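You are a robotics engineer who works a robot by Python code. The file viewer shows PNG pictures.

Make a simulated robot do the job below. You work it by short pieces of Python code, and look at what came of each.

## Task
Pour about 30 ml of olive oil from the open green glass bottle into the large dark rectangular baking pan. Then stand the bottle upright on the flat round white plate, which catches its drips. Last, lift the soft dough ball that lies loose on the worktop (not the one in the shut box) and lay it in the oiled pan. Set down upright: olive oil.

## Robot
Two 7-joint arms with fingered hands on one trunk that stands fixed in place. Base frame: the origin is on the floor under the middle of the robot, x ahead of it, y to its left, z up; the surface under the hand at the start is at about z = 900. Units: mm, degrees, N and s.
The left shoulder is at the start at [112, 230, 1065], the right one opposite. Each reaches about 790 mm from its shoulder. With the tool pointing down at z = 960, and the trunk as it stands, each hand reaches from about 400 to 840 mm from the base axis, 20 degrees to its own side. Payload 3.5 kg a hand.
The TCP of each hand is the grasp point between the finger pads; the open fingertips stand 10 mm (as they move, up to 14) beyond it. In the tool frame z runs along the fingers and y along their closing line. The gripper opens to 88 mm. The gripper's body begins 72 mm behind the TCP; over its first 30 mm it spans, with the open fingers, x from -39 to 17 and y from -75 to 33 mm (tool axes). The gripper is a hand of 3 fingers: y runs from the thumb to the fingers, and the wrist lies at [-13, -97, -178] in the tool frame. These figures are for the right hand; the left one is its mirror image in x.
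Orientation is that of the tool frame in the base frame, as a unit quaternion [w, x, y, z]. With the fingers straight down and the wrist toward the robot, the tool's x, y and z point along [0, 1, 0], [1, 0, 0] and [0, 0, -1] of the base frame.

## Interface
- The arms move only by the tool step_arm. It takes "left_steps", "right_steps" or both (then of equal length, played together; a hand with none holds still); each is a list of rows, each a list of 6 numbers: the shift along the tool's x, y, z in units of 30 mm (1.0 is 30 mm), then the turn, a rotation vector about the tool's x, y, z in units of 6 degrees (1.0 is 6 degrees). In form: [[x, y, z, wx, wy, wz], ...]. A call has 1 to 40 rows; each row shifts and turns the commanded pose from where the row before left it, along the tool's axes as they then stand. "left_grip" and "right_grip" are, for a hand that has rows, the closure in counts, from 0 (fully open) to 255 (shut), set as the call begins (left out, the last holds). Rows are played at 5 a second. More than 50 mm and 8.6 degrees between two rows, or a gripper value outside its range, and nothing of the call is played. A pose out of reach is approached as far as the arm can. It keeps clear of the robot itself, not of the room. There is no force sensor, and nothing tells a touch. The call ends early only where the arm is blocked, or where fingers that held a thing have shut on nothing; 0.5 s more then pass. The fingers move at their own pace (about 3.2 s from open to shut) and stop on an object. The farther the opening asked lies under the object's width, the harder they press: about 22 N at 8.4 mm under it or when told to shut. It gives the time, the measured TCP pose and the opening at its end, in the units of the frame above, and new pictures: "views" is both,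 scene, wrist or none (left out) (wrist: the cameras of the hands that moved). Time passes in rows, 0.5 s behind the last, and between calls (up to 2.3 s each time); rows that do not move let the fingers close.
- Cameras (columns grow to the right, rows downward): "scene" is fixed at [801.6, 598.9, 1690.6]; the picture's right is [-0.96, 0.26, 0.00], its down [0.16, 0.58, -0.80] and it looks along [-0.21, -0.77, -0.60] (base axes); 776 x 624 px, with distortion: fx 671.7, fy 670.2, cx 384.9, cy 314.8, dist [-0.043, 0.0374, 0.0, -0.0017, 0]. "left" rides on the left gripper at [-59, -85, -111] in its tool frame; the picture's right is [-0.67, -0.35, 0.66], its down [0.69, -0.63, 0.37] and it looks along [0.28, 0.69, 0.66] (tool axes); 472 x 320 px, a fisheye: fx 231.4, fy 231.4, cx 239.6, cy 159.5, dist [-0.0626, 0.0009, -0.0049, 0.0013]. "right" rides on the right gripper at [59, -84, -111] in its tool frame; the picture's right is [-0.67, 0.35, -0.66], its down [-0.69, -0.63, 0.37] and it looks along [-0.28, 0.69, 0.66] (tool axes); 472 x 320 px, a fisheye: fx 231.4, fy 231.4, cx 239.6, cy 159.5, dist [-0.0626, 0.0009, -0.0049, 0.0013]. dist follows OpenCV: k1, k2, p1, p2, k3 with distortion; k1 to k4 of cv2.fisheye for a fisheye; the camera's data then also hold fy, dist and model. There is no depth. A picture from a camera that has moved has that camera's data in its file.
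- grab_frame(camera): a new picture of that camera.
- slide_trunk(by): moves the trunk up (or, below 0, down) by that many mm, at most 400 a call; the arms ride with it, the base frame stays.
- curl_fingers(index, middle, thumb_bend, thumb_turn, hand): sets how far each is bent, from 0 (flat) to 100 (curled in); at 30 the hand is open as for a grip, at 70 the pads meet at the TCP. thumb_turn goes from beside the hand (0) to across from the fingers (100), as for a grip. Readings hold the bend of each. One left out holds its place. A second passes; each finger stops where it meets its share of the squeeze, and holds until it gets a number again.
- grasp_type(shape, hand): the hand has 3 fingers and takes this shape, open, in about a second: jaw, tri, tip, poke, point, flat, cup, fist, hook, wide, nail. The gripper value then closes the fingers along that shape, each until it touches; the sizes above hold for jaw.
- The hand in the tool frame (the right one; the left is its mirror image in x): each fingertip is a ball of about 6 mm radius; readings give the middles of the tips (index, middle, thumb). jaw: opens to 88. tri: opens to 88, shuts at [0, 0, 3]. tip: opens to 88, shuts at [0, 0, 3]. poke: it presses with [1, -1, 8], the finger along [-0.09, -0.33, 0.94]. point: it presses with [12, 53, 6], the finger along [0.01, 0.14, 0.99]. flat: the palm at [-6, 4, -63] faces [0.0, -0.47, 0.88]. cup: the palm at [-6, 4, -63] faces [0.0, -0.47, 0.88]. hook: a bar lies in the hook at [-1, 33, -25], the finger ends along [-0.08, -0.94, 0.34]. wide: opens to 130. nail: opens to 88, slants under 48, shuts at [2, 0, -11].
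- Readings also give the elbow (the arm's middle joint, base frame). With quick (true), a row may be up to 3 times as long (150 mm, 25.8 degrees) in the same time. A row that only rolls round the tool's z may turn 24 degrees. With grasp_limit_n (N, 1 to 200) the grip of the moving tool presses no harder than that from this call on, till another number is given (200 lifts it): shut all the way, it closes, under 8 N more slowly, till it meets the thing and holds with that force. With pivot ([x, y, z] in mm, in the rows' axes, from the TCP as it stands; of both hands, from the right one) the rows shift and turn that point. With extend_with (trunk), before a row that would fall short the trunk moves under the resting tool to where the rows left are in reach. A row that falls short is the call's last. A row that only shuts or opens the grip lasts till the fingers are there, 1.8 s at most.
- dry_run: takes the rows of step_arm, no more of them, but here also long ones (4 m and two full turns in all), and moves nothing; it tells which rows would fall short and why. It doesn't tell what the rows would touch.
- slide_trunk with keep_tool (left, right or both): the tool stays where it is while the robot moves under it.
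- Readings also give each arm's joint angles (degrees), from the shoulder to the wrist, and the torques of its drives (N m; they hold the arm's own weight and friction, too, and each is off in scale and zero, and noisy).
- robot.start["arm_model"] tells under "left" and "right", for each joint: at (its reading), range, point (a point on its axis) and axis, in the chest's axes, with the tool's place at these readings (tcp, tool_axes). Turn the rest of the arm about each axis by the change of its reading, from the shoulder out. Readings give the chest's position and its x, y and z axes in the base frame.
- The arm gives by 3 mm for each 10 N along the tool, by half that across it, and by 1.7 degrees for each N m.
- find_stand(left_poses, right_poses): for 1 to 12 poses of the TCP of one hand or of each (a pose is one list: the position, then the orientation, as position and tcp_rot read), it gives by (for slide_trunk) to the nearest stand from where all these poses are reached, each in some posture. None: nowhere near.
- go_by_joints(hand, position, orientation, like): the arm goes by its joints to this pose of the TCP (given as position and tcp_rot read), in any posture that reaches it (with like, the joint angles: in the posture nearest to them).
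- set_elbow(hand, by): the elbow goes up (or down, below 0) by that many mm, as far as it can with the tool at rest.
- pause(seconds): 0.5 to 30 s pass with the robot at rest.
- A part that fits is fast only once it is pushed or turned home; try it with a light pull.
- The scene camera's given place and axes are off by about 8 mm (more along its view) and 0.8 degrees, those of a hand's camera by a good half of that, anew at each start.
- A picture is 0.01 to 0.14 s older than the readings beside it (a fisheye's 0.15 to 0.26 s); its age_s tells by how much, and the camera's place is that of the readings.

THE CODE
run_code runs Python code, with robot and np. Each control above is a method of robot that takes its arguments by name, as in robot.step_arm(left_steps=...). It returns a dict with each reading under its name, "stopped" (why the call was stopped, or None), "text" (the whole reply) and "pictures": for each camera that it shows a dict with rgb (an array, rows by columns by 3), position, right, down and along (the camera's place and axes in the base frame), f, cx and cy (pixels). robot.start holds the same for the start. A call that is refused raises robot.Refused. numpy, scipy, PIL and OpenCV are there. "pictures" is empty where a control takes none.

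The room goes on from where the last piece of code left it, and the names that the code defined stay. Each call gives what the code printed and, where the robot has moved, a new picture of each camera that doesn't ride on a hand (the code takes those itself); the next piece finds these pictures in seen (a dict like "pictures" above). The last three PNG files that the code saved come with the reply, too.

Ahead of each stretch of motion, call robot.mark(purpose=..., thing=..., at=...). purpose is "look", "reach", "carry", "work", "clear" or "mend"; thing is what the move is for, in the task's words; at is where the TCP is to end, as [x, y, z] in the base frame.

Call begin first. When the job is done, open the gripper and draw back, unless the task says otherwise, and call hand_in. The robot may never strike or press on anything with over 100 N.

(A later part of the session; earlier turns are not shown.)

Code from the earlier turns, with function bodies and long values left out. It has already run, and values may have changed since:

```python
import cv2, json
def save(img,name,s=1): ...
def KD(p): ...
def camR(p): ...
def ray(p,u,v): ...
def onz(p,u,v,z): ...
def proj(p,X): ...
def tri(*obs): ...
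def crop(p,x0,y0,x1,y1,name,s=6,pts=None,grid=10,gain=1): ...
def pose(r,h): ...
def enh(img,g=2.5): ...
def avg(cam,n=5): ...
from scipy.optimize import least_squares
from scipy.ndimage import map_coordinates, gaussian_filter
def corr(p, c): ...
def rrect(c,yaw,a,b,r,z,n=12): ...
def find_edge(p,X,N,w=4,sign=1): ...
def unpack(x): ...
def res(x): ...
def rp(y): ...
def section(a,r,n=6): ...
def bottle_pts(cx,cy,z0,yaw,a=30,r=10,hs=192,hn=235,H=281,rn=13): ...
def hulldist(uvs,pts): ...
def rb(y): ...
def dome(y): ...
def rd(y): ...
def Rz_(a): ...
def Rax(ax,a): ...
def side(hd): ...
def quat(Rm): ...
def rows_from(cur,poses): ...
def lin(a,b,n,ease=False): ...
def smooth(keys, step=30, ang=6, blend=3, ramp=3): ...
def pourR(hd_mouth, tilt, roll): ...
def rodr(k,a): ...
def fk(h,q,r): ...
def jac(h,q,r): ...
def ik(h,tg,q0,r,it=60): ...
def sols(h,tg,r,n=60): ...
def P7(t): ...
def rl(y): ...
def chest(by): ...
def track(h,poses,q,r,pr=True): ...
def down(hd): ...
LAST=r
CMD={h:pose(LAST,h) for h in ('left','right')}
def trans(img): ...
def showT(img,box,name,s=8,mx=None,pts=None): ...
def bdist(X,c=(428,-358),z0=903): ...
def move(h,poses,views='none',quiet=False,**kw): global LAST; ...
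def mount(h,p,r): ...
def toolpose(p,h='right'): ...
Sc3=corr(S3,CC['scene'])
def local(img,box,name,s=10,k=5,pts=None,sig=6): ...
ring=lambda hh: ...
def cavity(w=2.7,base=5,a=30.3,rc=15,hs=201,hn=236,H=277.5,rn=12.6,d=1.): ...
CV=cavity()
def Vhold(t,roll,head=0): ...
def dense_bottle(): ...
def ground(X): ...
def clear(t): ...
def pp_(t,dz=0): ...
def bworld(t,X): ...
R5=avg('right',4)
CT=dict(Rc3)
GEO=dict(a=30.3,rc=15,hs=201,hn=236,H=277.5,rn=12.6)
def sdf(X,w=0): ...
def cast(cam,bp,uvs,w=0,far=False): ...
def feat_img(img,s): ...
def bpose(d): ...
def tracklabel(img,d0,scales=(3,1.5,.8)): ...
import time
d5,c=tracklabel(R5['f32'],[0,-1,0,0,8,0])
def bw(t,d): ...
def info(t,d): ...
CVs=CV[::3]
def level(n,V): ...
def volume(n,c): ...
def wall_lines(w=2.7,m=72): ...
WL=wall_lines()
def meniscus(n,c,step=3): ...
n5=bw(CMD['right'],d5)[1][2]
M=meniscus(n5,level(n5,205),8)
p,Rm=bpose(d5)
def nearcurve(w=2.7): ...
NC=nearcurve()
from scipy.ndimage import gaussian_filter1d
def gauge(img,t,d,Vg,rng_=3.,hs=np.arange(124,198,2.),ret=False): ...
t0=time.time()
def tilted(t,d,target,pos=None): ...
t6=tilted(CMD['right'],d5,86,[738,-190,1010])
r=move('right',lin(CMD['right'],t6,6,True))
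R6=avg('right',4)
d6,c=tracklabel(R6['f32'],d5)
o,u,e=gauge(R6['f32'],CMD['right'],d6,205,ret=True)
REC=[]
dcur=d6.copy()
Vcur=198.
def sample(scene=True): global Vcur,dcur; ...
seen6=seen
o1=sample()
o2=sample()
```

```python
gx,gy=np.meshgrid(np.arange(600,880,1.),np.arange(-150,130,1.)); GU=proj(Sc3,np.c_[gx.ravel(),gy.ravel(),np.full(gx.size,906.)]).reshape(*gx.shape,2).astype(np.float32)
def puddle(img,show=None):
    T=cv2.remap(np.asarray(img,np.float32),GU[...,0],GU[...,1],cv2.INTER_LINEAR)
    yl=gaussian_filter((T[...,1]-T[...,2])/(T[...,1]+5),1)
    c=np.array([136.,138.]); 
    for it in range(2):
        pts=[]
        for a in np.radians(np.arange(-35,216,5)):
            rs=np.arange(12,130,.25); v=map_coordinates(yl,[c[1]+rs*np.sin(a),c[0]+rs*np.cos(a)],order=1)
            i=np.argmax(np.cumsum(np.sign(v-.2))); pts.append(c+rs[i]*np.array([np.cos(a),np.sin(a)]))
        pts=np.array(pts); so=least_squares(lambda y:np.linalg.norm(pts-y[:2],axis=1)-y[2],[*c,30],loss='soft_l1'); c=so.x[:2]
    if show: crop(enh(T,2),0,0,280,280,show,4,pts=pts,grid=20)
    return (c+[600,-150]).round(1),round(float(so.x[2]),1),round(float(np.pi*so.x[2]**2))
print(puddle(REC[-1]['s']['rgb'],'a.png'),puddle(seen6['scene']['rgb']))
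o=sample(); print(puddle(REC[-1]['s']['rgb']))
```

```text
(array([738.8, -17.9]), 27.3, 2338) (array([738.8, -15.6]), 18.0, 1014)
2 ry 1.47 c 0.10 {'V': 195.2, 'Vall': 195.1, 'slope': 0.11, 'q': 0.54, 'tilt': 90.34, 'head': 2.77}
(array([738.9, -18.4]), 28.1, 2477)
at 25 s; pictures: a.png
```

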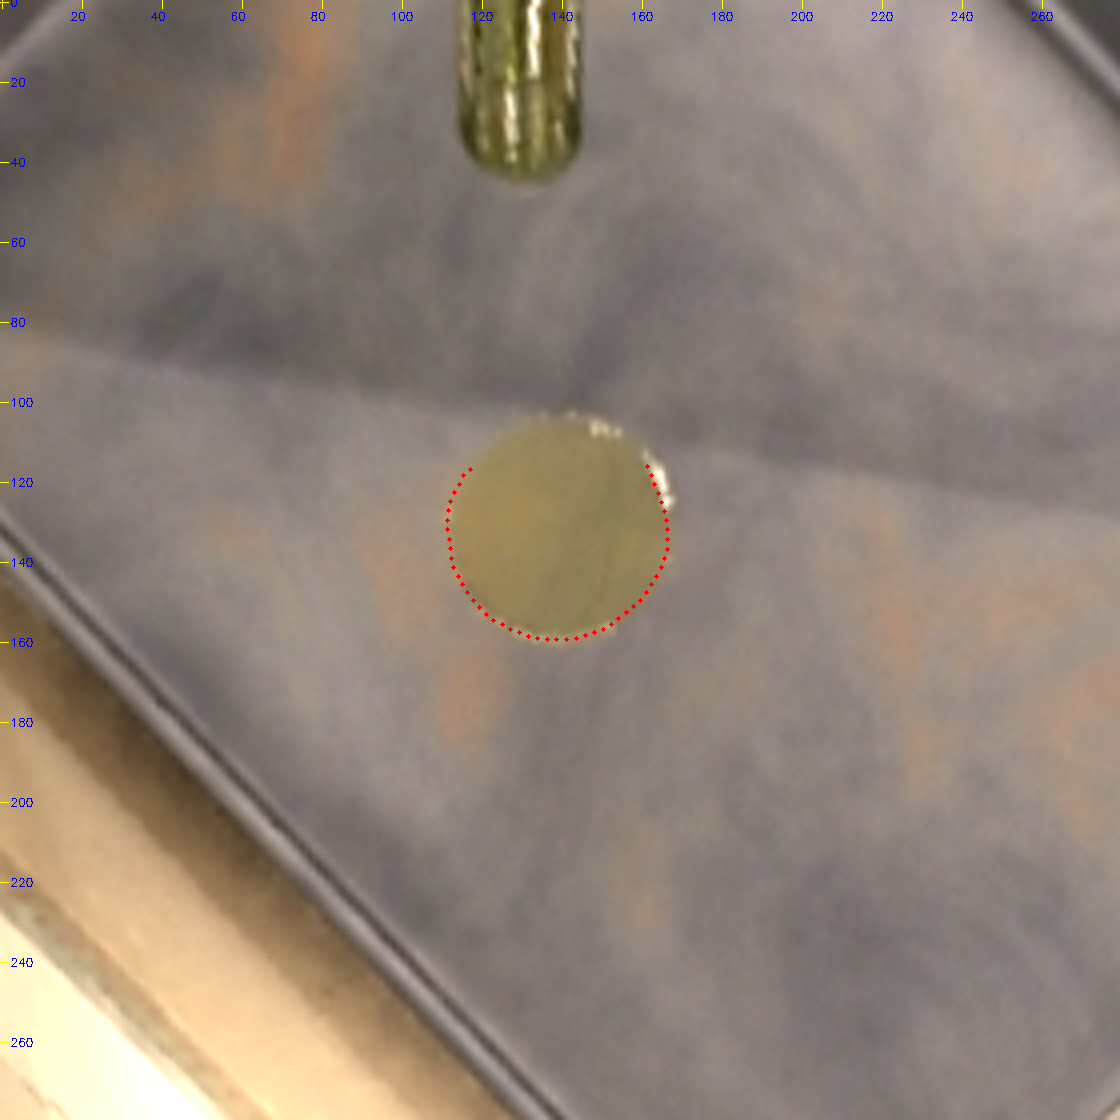

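```python
for k in range(3): sample()
for q in REC: print(q['d'],q['o']['V'],puddle(q['s']['rgb'])[1:],q['f']['position'],q['f']['age_s'])
ims=[]
for i in (1,2,5):
    q=REC[i]; o,u,e=gauge(q['f']['rgb'],q['cmd'],q['d'],200,ret=True)
    crop(enh(q['f']['rgb'].astype(float),2),50,0,270,270,'abc'[len(ims)]+'.png',5,pts=u); ims.append(1)
```

```text
3 ry 1.47 c 0.10 {'V': 198.2, 'Vall': 196.1, 'slope': -0.11, 'q': 0.51, 'tilt': 90.34, 'head': 2.85}
4 ry 1.47 c 0.10 {'V': 196.9, 'Vall': 196.0, 'slope': -0.0, 'q': 0.51, 'tilt': 90.34, 'head': 2.84}
5 ry 1.47 c 0.10 {'V': 196.2, 'Vall': 195.4, 'slope': 0.11, 'q': 0.51, 'tilt': 90.34, 'head': 2.8}
[-0.07 -1.27  0.34 -0.02  1.88  0.59] 206.8 (27.0, 2290) [ 601.9 -127.7 1023. ] 0.241
[-0.07 -1.27  0.35 -0.01  1.87  0.6 ] 206.7 (27.3, 2338) [ 601.9 -127.7 1023. ] 0.238
[-0.25 -1.46  0.36  0.15  1.47  0.28] 195.2 (28.1, 2477) [ 601.9 -127.7 1023. ] 0.226
[-0.24 -1.48  0.35  0.16  1.47  0.27] 198.2 (28.1, 2476) [ 601.9 -127.7 1023. ] 0.226
[-0.25 -1.48  0.35  0.15  1.47  0.28] 196.9 (28.1, 2478) [ 601.9 -127.7 1023. ] 0.226
[-0.24 -1.47  0.36  0.15  1.47  0.28] 196.2 (28.1, 2484) [ 601.9 -127.7 1023. ] 0.226
at 25 s; pictures: a.png, b.png, c.png
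```

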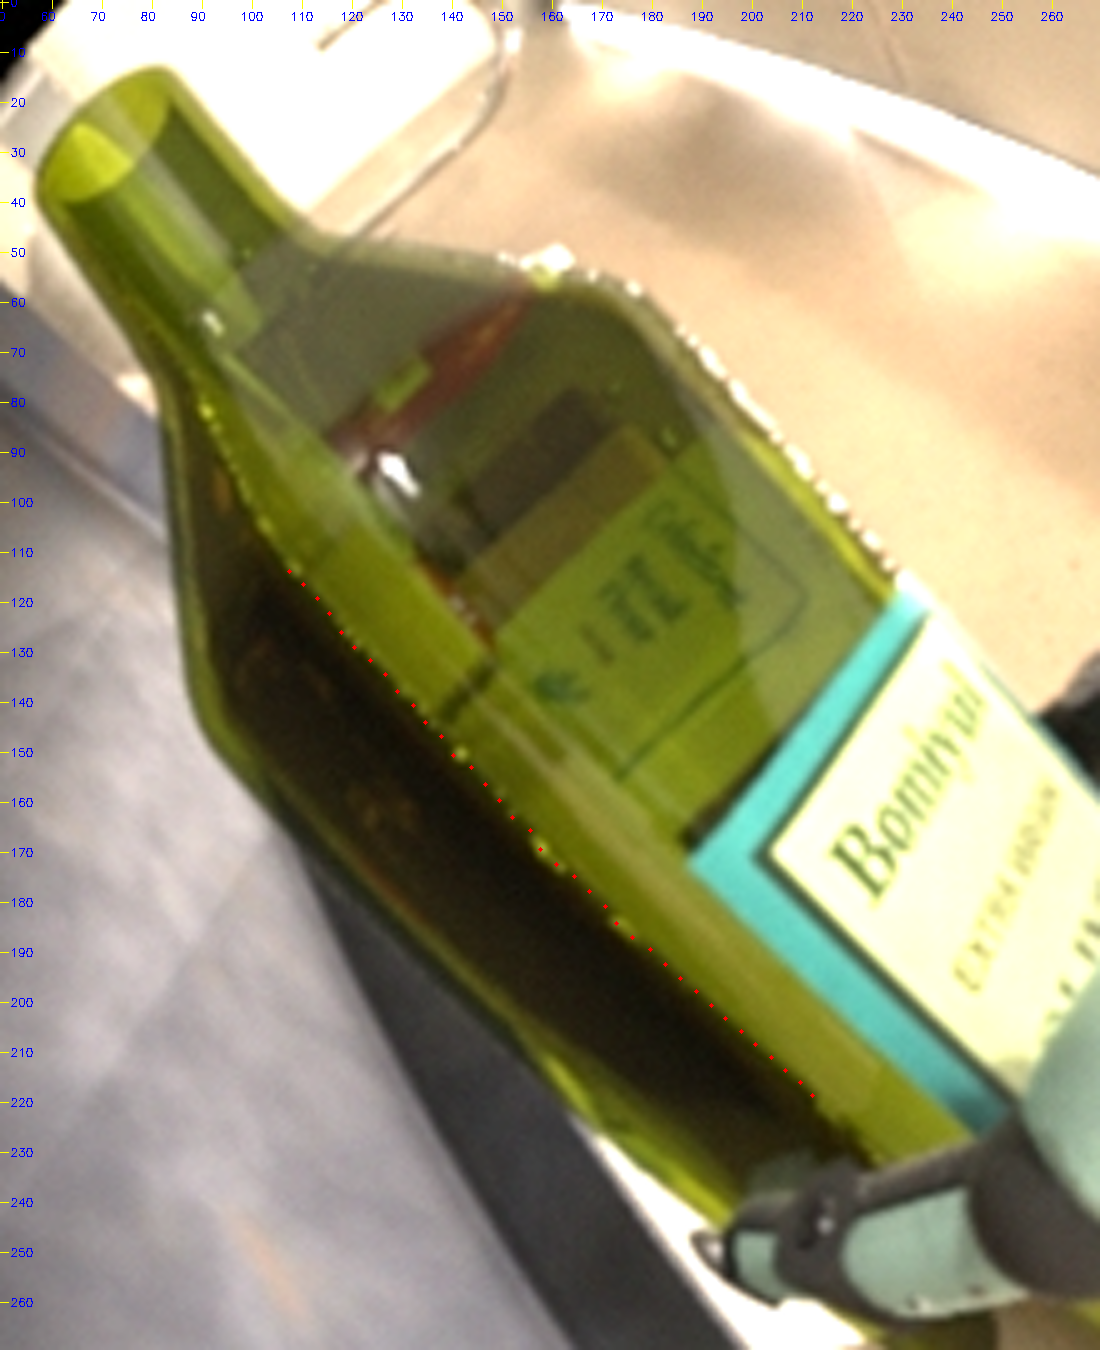

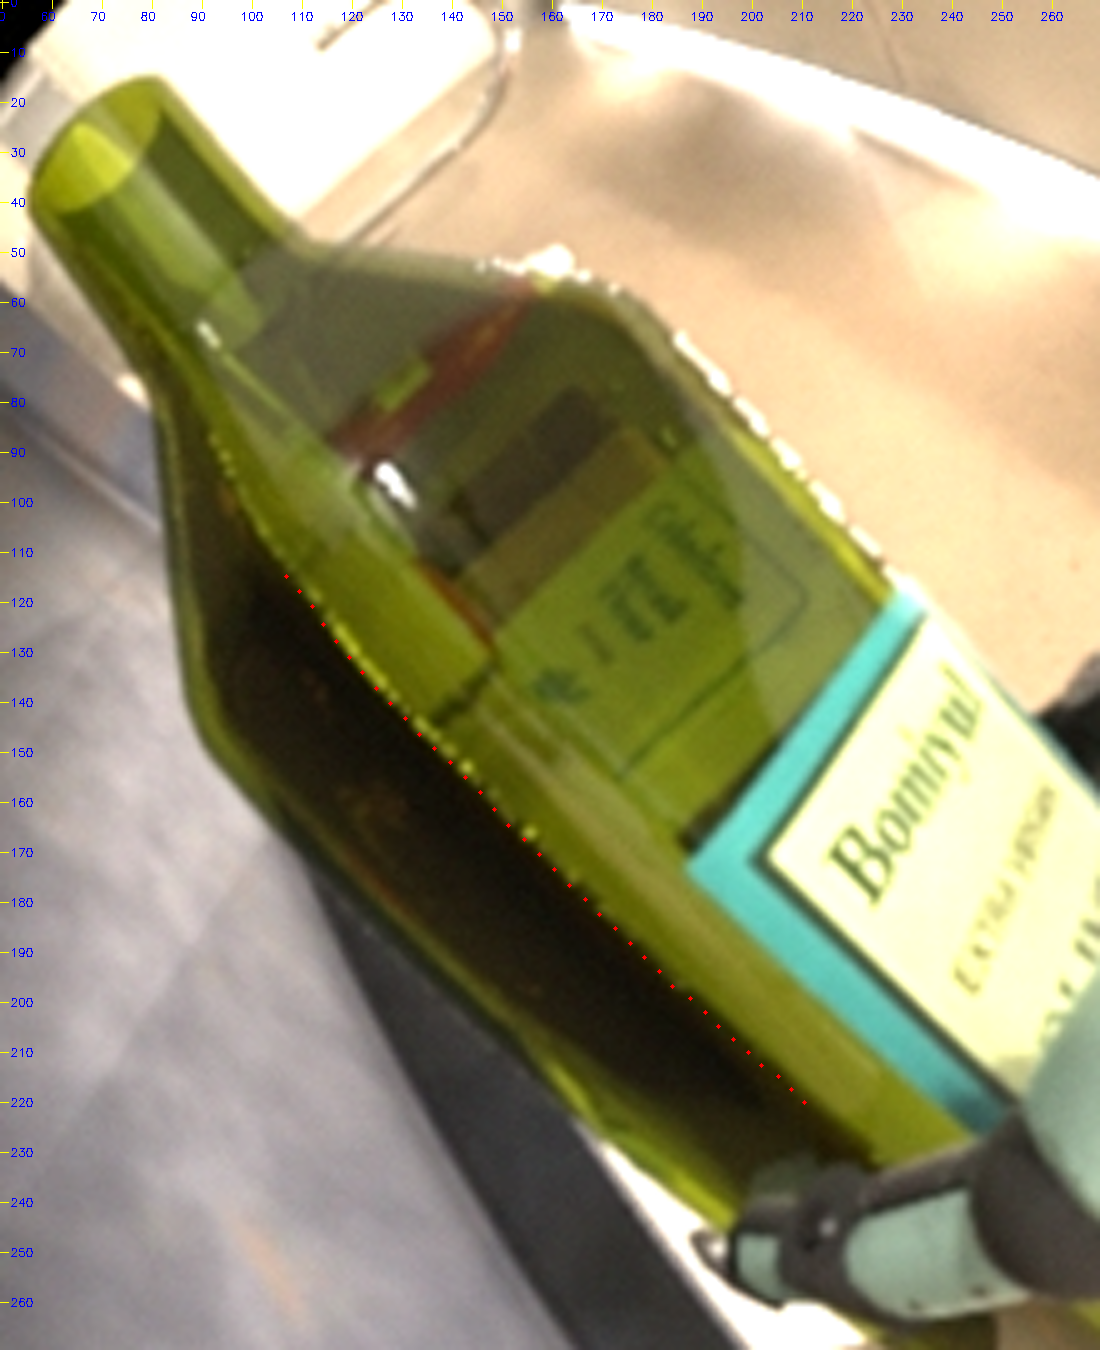

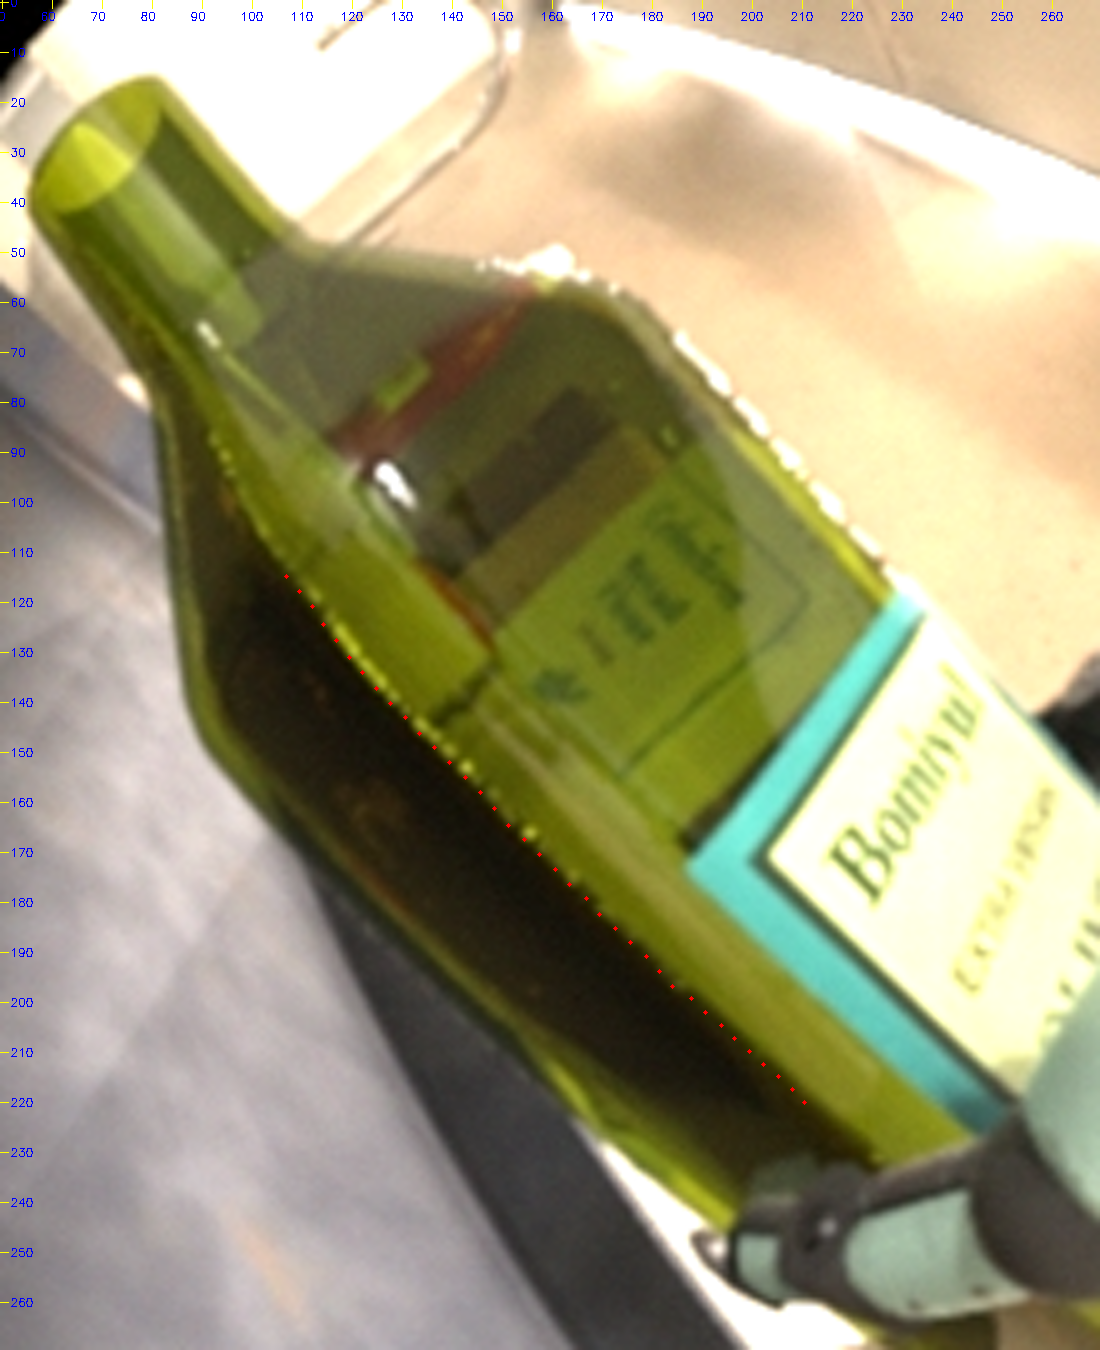

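```python
def sample2(r=None):
    global dcur,Vcur
    if r is None:
        f=robot.grab_frame(camera='right')['pictures']['right']; s=robot.grab_frame(camera='scene')['pictures']['scene']
    else: f,s=r['pictures']['right'],r['pictures']['scene']
    d,c=tracklabel(f['rgb'],dcur,(1.5,.8)); dcur=d
    o=gauge(f['rgb'],CMD['right'],d,Vcur); Vcur=float(o['Vall']); pd=puddle(s['rgb'])
    REC.append(dict(f=f,s=s,d=d,o=o,cmd=CMD['right'],A=pd[2],t=r['t'] if r else None))
    print(len(REC)-1,REC[-1]['t'],'ry %.2f'%d[4],'V',o['Vall'],'sl',o['slope'],'q',o['q'],'tilt',o['tilt'],'head',o['head'],'pud',pd[1:]); return o,pd[2]
def dtilt(a): 
    t=CMD['right']; ax=bw(t,dcur)[1][:,2]; return (t[0],Rax(np.cross([0,0,1],ax),a)@t[1])
robot.mark(purpose="work",thing="pour olive oil into the baking pan",at=[738,-190,1010])
A0=2480; tot=0; Ap=A0; tp_=25.
for k in range(9):
    r=move('right',lin(CMD['right'],dtilt(.15),3),views='both',quiet=True); tot+=.15
    o,A=sample2(r); rate=(A-Ap)/max(r['t']-tp_,.5); Ap,tp_=A,r['t']
    if o['Vall']<170 or A>16000:
        move('right',lin(CMD['right'],dtilt(-3),2)); print('backed'); break
    if A+2.5*rate>7500 or o['Vall']<183: break
print(tot,LAST['right_joint angles'])
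for k in range(3):
    o,A=sample2()
    if o['Vall']<170 and A>12000: move('right',lin(CMD['right'],dtilt(-3),2)); print('backed'); break
crop(REC[-1]['s'],240,400,400,560,'b.png',7,gain=1.6)
```

```text
6 25.8 ry 1.47 V 194.8 sl -0.34 q 0.48 tilt 90.49 head 3.16 pud (28.1, 2473)
7 26.9 ry 1.24 V 218.6 sl -0.11 q 0.51 tilt 90.82 head 5.73 pud (28.0, 2472)
8 27.7 ry -0.98 V 209.5 sl -0.46 q 0.47 tilt 94.33 head 14.35 pud (31.9, 3193)
9 28.6 ry -0.69 V 192.1 sl -0.8 q 0.43 tilt 93.02 head 9.69 pud (53.1, 8867)
0.6 [44.4, 7.5, -3.2, 58.9, -23.9, -23.7, 45.6]
10 None ry -0.05 V 187.3 sl -0.69 q 0.43 tilt 92.46 head 7.9 pud (56.4, 9977)
11 None ry 1.10 V 179.4 sl -1.03 q 0.4 tilt 91.4 head 4.52 pud (58.9, 10888)
12 None ry 1.94 V 173.3 sl -1.15 q 0.37 tilt 90.72 head 2.21 pud (60.3, 11434)
at 30 s; pictures: scene, b.png
```

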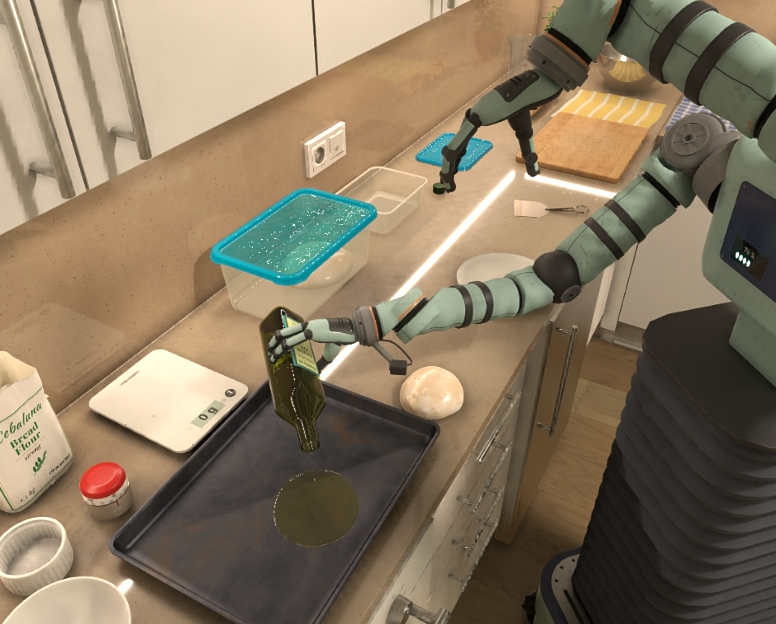

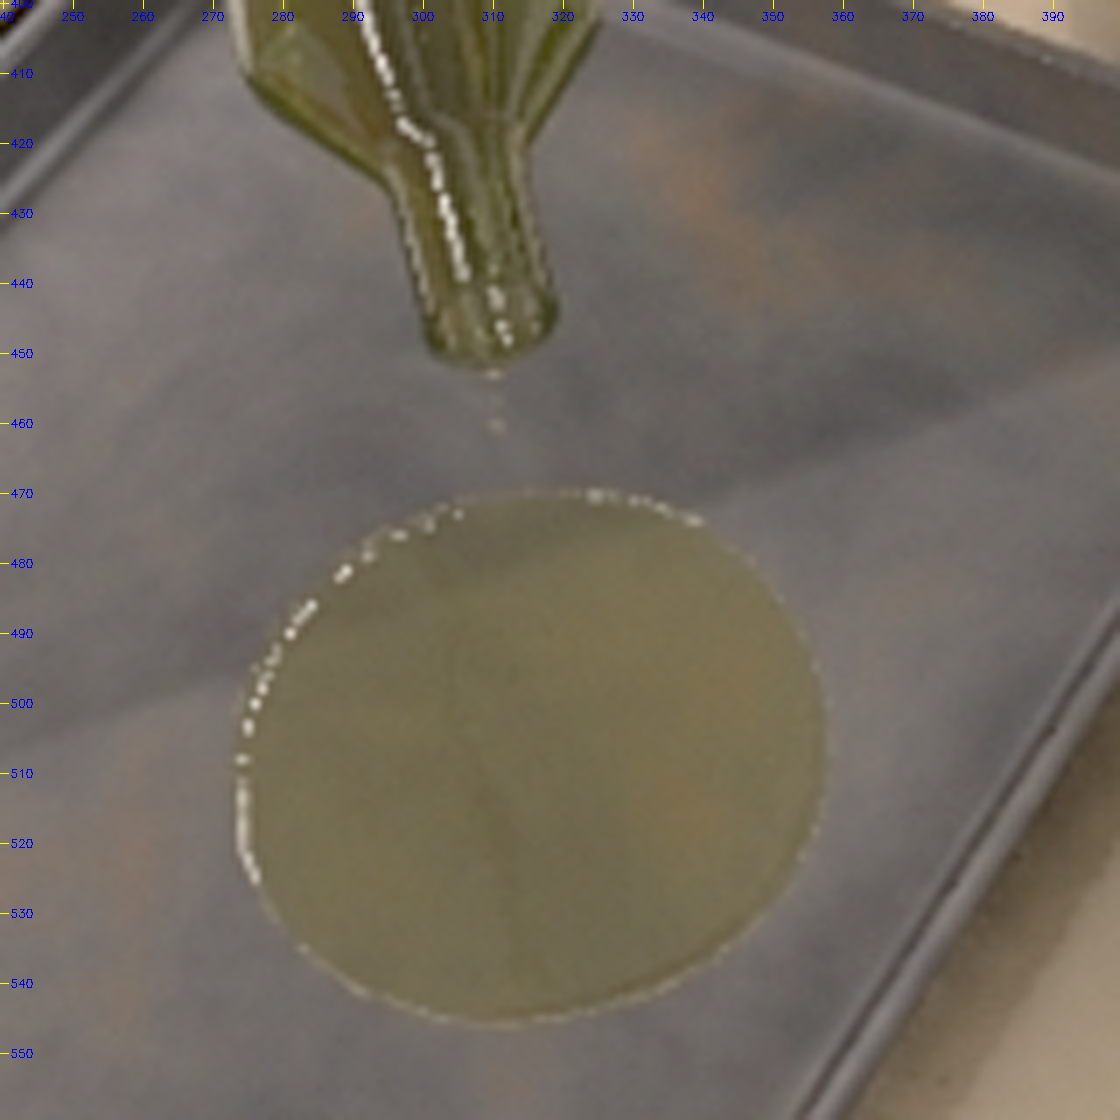

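```python
print(puddle(seen['scene']['rgb']))
for k in range(3):
    o,A=sample2()
    if A>13500 or o['tilt']>91.8: move('right',lin(CMD['right'],dtilt(-3),2)); print('backed'); break
def strip(q,hs=np.arange(112,232,.25),ss=np.arange(-8,22,.125)):
    # view along the bottle: plane x=0..., rows = height above the nominal level on the vertical plane through the axis
    n=bw(q['cmd'],q['d'])[1][2]; p,Rm=bpose(q['d']); upv=np.array([n[0],n[1],0]); upv/=np.linalg.norm(upv)
    X=(ss[::-1,None,None]-15)*upv+hs[None,:,None]*np.array([0,0,1.]); u=proj(CT,p+X.reshape(-1,3)@Rm.T).reshape(len(ss),len(hs),2).astype(np.float32)
    return enh(cv2.remap(q['f']['rgb'].astype(np.float32),u[...,0],u[...,1],cv2.INTER_CUBIC),2.3)
idx=[1,5,6,7,12,len(REC)-1]
im=np.vstack([cv2.putText(cv2.resize(strip(REC[i]),None,fx=2,fy=1),str(i),(5,20),0,.7,(255,255,255),2) for i in idx]); save(im,'a.png')
```

```text
(array([742. ,   4.1]), 60.4, 11460)
13 None ry 1.10 V 176.6 sl -1.15 q 0.37 tilt 90.9 head 2.96 pud (65.2, 13339)
14 None ry 1.03 V 175.1 sl -0.92 q 0.39 tilt 91.01 head 3.15 pud (65.8, 13583)
t 33.5 stop None pos [ 738.6 -190.4 1010.6] err [ 0.6 -0.4  0.6] [-0.17 -0.04  0.35] w 55.1
  q [44.2, 7.5, -2.5, 59.0, -22.7, -23.0, 46.3] tq [18.48, 2.44, 1.41, 8.08, -0.18, 1.05, 0.08] elbow [257.2, -243.4, 1049.0] chest [-12.0, -0.9, 1255.5]
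backed
at 34 s; pictures: scene, a.png
```

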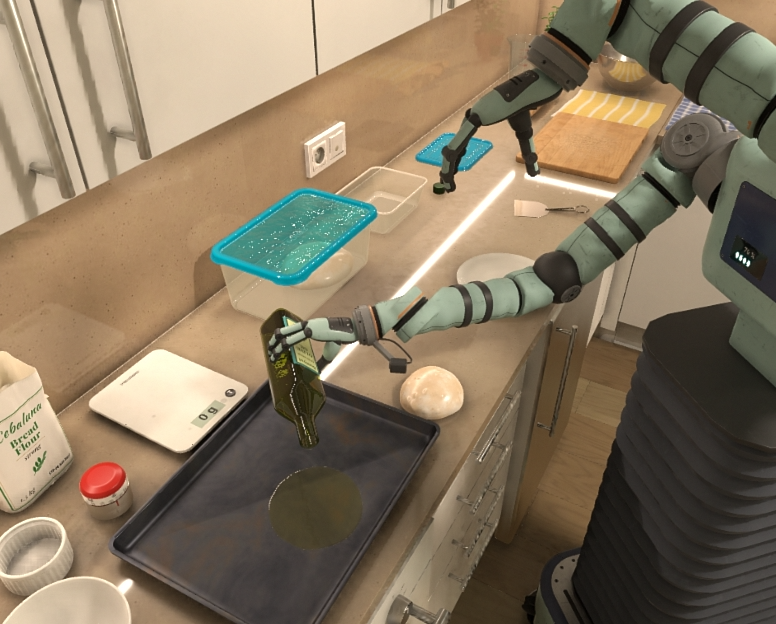

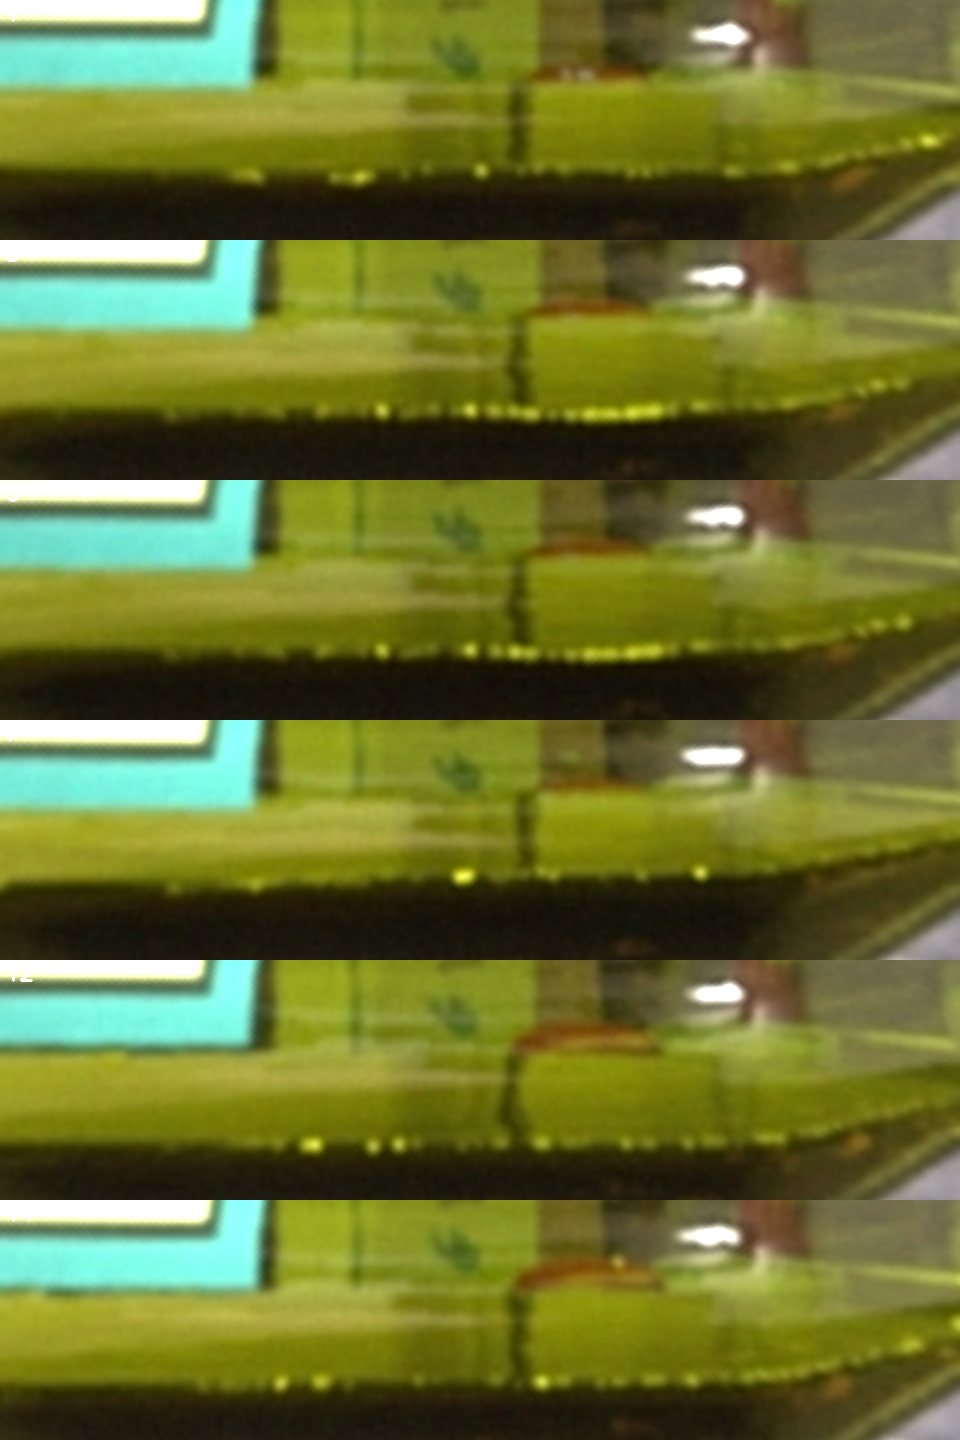

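```python
for k in range(3): sample2()
def gauge2(img,t,d,Vg,hs=np.arange(122,198,1.)):
    n=bw(t,d)[1][2].copy(); p,Rm=bpose(d); f=np.asarray(img,np.float32); f=f[...,0]+f[...,1]
    n[2]+=.012; n/=np.linalg.norm(n); c0=level(n,Vg)
    for it in range(3):
        ss=np.arange(-3.5,3.51,.05); e=[];U=[]
        for h in hs:
            X=np.c_[NC,np.full(len(NC),h)]; lv=X@n-c0
            Xs=np.c_[np.interp(ss,lv,X[:,0]),np.interp(ss,lv,X[:,1]),np.full(len(ss),h)]; u=proj(CT,p+Xs@Rm.T)
            v=map_coordinates(f,[u[:,1],u[:,0]],order=1); lo=np.percentile(v[ss<-1],40); hi=np.median(v[(ss>1.2)&(ss<3)])
            i=np.argmin(np.cumsum(np.clip((v-(lo+hi)/2)/max(hi-lo,1),-.3,.3))); e.append(ss[i]); U.append(u[i])
        e=np.array(e); y=least_squares(lambda y:y[0]+y[1]*hs-e,[0,0],loss='soft_l1',f_scale=.15,x_scale=[1,.01]).x
        n=n-[0,0,y[1]]; c0+=y[0]; k=np.linalg.norm(n); n/=k; c0/=k
    return round(volume(n,c0),1),round(np.degrees(np.arccos(n[2])),2),round(float(np.std(e-y[0]-y[1]*hs)),2),np.array(U)
print('74deg',gauge2(R5['f32'],pp_(80,14),d5,205,np.arange(122,160,1.))[:3])
for i,q in enumerate(REC): 
    g2=gauge2(q['f']['rgb'],q['cmd'],q['d'],q['o']['Vall']); print(i,[float(v) for v in g2[:3]],'nom',q['o']['tilt'],puddle(q['s']['rgb'])[1:])
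crop(enh(REC[-1]['f']['rgb'].astype(float),2),50,0,330,310,'a.png',4,pts=g2[3]); print(puddle(REC[-1]['s']['rgb'],'b.png'))
```

```text
15 None ry 1.91 V 186.4 sl -0.46 q 0.36 tilt 88.18 head -4.06 pud (68.6, 14799)
16 None ry 2.40 V 172.1 sl 1.15 q 0.32 tilt 87.35 head -7.65 pud (68.7, 14821)
17 None ry 2.45 V 175.9 sl -0.92 q 0.37 tilt 87.25 head -7.66 pud (68.9, 14893)
74deg (np.float64(208.1), np.float64(73.33), 0.66)
0 [209.3, 89.45, 0.5] nom 89.83 (27.0, 2290)
1 [210.4, 89.32, 0.49] nom 89.83 (27.3, 2338)
2 [215.7, 88.72, 0.39] nom 90.34 (28.1, 2477)
3 [215.8, 88.72, 0.39] nom 90.34 (28.1, 2476)
4 [215.7, 88.73, 0.39] nom 90.34 (28.1, 2478)
5 [215.7, 88.73, 0.39] nom 90.34 (28.1, 2484)
6 [216.0, 88.73, 0.39] nom 90.49 (28.1, 2473)
7 [221.1, 90.58, 0.36] nom 90.82 (28.0, 2472)
8 [215.3, 93.56, 0.36] nom 94.33 (31.9, 3193)
9 [201.7, 91.86, 0.23] nom 93.02 (53.1, 8867)
10 [193.1, 91.79, 0.24] nom 92.46 (56.4, 9977)
11 [190.7, 90.3, 0.24] nom 91.4 (58.9, 10888)
12 [191.3, 89.24, 0.36] nom 90.72 (60.3, 11434)
13 [191.8, 89.26, 0.33] nom 90.9 (65.2, 13339)
14 [187.3, 89.9, 0.34] nom 91.01 (65.8, 13583)
15 [193.3, 87.68, 0.44] nom 88.18 (68.6, 14799)
16 [183.6, 86.68, 0.51] nom 87.35 (68.7, 14821)
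17 [190.4, 86.2, 0.5] nom 87.25 (68.9, 14893)
(array([741.9,   1.1]), 68.9, 14893)
at 37 s; pictures: a.png, b.png
```

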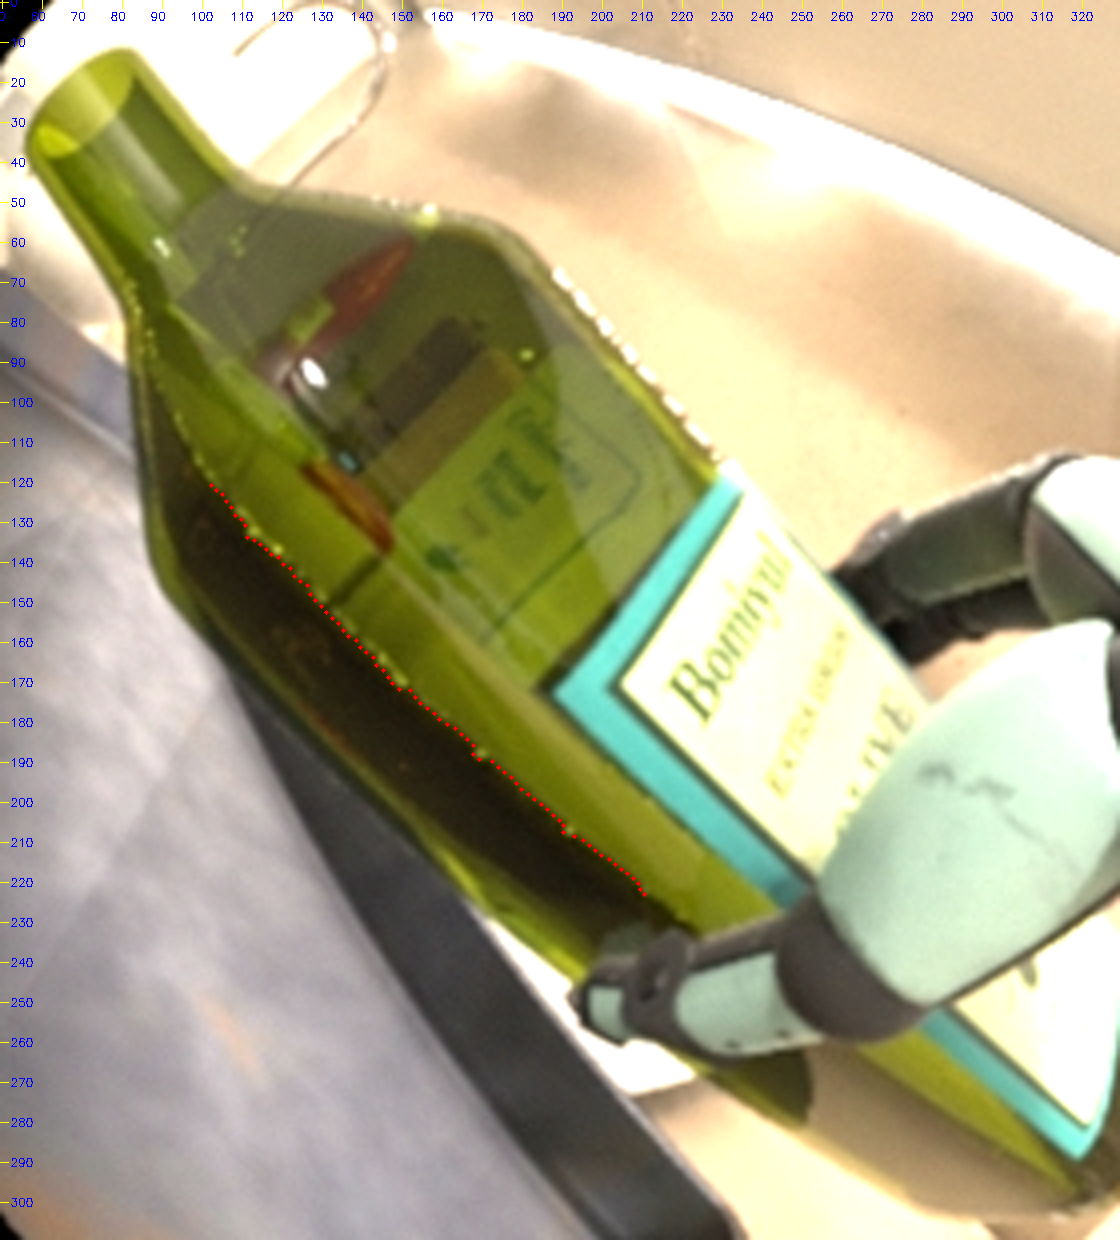

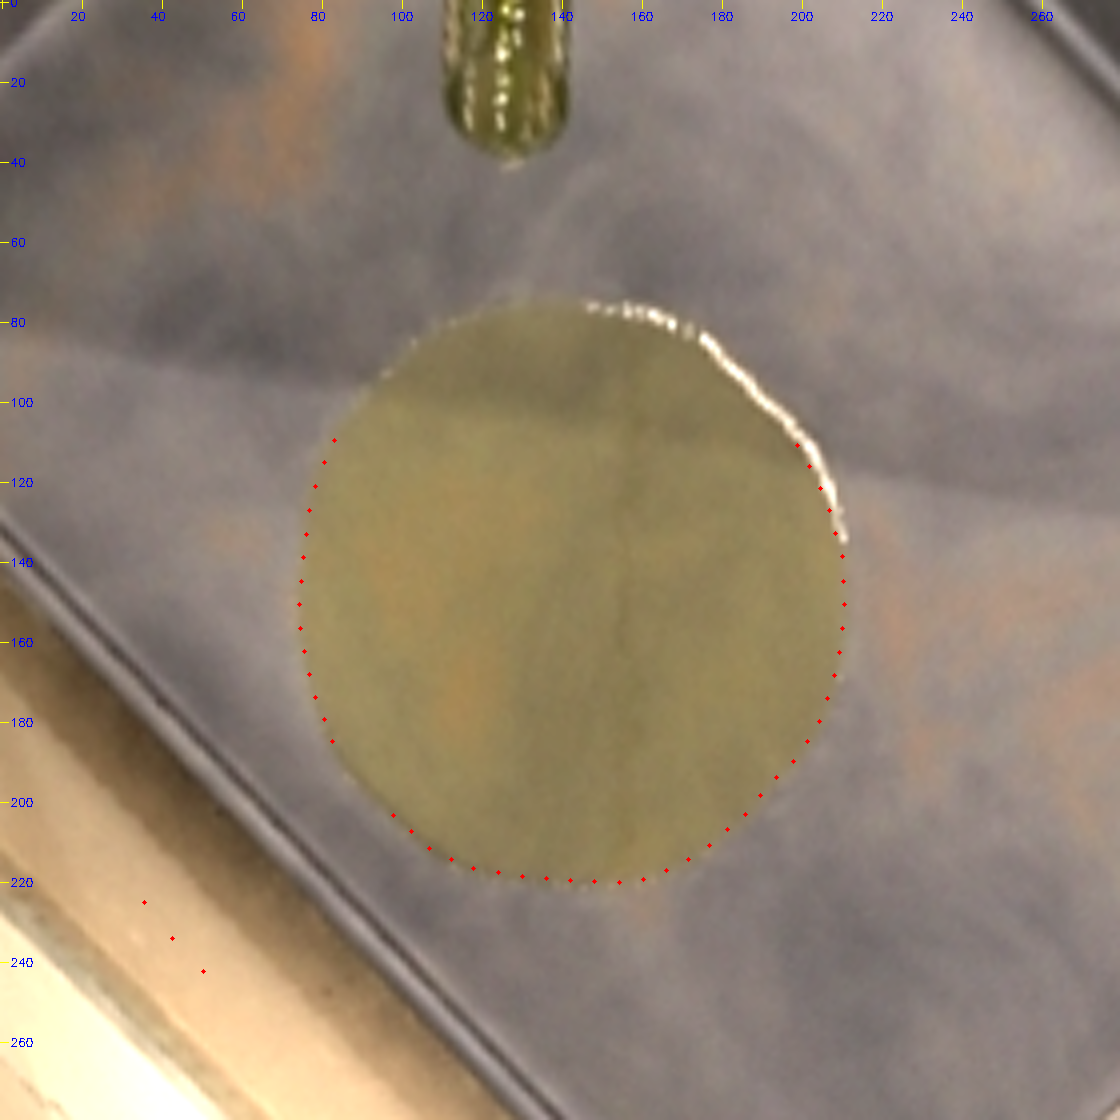

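```python
for k in range(2): sample2()
def gauge3(img,t,d,Vg,hs=np.r_[np.arange(14,72,1.),np.arange(122,196,1.)]):
    n=bw(t,d)[1][2].copy(); p,Rm=bpose(d); f=np.asarray(img,np.float32); f=.3*f[...,0]+f[...,1]-.5*f[...,2]
    n[2]+=.008; n/=np.linalg.norm(n); c0=level(n,Vg)
    for it in range(3):
        ss=np.arange(-3.5,3.51,.05); e=[];U=[]; Vs=[]
        for h in hs:
            X=np.c_[NC,np.full(len(NC),h)]; lv=X@n-c0
            Xs=np.c_[np.interp(ss,lv,X[:,0]),np.interp(ss,lv,X[:,1]),np.full(len(ss),h)]; u=proj(CT,p+Xs@Rm.T)
            v=map_coordinates(f,[u[:,1],u[:,0]],order=1); g_=gaussian_filter1d(v,6,order=1); w=2.8 if it==0 else 1.5
            g_=np.clip(g_,0,None)**4*(abs(ss)<w); ei=g_@ss/max(g_.sum(),1e-12); e.append(ei); U.append([np.interp(ei,ss,u[:,0]),np.interp(ei,ss,u[:,1])])
        e=np.array(e); y=least_squares(lambda y:y[0]+y[1]*hs-e,[0,0],loss='soft_l1',f_scale=.15,x_scale=[1,.01]).x
        n=n-[0,0,y[1]]; c0+=y[0]; k=np.linalg.norm(n); n/=k; c0/=k
    return round(volume(n,c0),1),round(np.degrees(np.arccos(n[2])),2),round(float(np.std(e-y[0]-y[1]*hs)),2),np.array(U)
G3=[]
for i,q in enumerate(REC): 
    g2=gauge3(q['f']['rgb'],q['cmd'],q['d'],q['o']['Vall']+5); A=puddle(q['s']['rgb'])[2]; G3.append((g2[0],A)); print(i,[float(v) for v in g2[:3]],'nom',q['o']['tilt'],A)
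    if i==5: crop(enh(q['f']['rgb'].astype(float),2),50,0,330,310,'b.png',4,pts=g2[3])
crop(enh(REC[-1]['f']['rgb'].astype(float),2),50,0,330,310,'a.png',4,pts=g2[3])
```

```text
18 None ry 2.82 V 186.4 sl -0.34 q 0.36 tilt 86.94 head -7.73 pud (68.9, 14917)
19 None ry 2.84 V 187.0 sl -0.57 q 0.35 tilt 86.94 head -7.7 pud (68.9, 14907)
0 [212.4, 89.34, 0.4] nom 89.83 2290
1 [213.1, 89.29, 0.39] nom 89.83 2338
2 [206.5, 89.68, 0.41] nom 90.34 2477
3 [206.8, 89.68, 0.42] nom 90.34 2476
4 [206.5, 89.7, 0.41] nom 90.34 2478
5 [206.6, 89.69, 0.41] nom 90.34 2484
6 [206.9, 89.7, 0.4] nom 90.49 2473
7 [223.4, 90.55, 0.44] nom 90.82 2472
8 [213.1, 94.01, 0.34] nom 94.33 3193
9 [199.6, 92.25, 0.4] nom 93.02 8867
10 [196.3, 91.63, 0.44] nom 92.46 9977
11 [191.1, 90.4, 0.4] nom 91.4 10888
12 [188.5, 89.62, 0.38] nom 90.72 11434
13 [187.9, 89.8, 0.39] nom 90.9 13339
14 [188.5, 89.99, 0.36] nom 91.01 13583
15 [189.9, 88.11, 0.42] nom 88.18 14799
16 [183.9, 86.88, 0.45] nom 87.35 14821
17 [183.7, 86.84, 0.41] nom 87.25 14893
18 [190.5, 86.8, 0.34] nom 86.94 14917
19 [190.9, 86.8, 0.34] nom 86.94 14907
at 37 s; pictures: b.png, a.png
```

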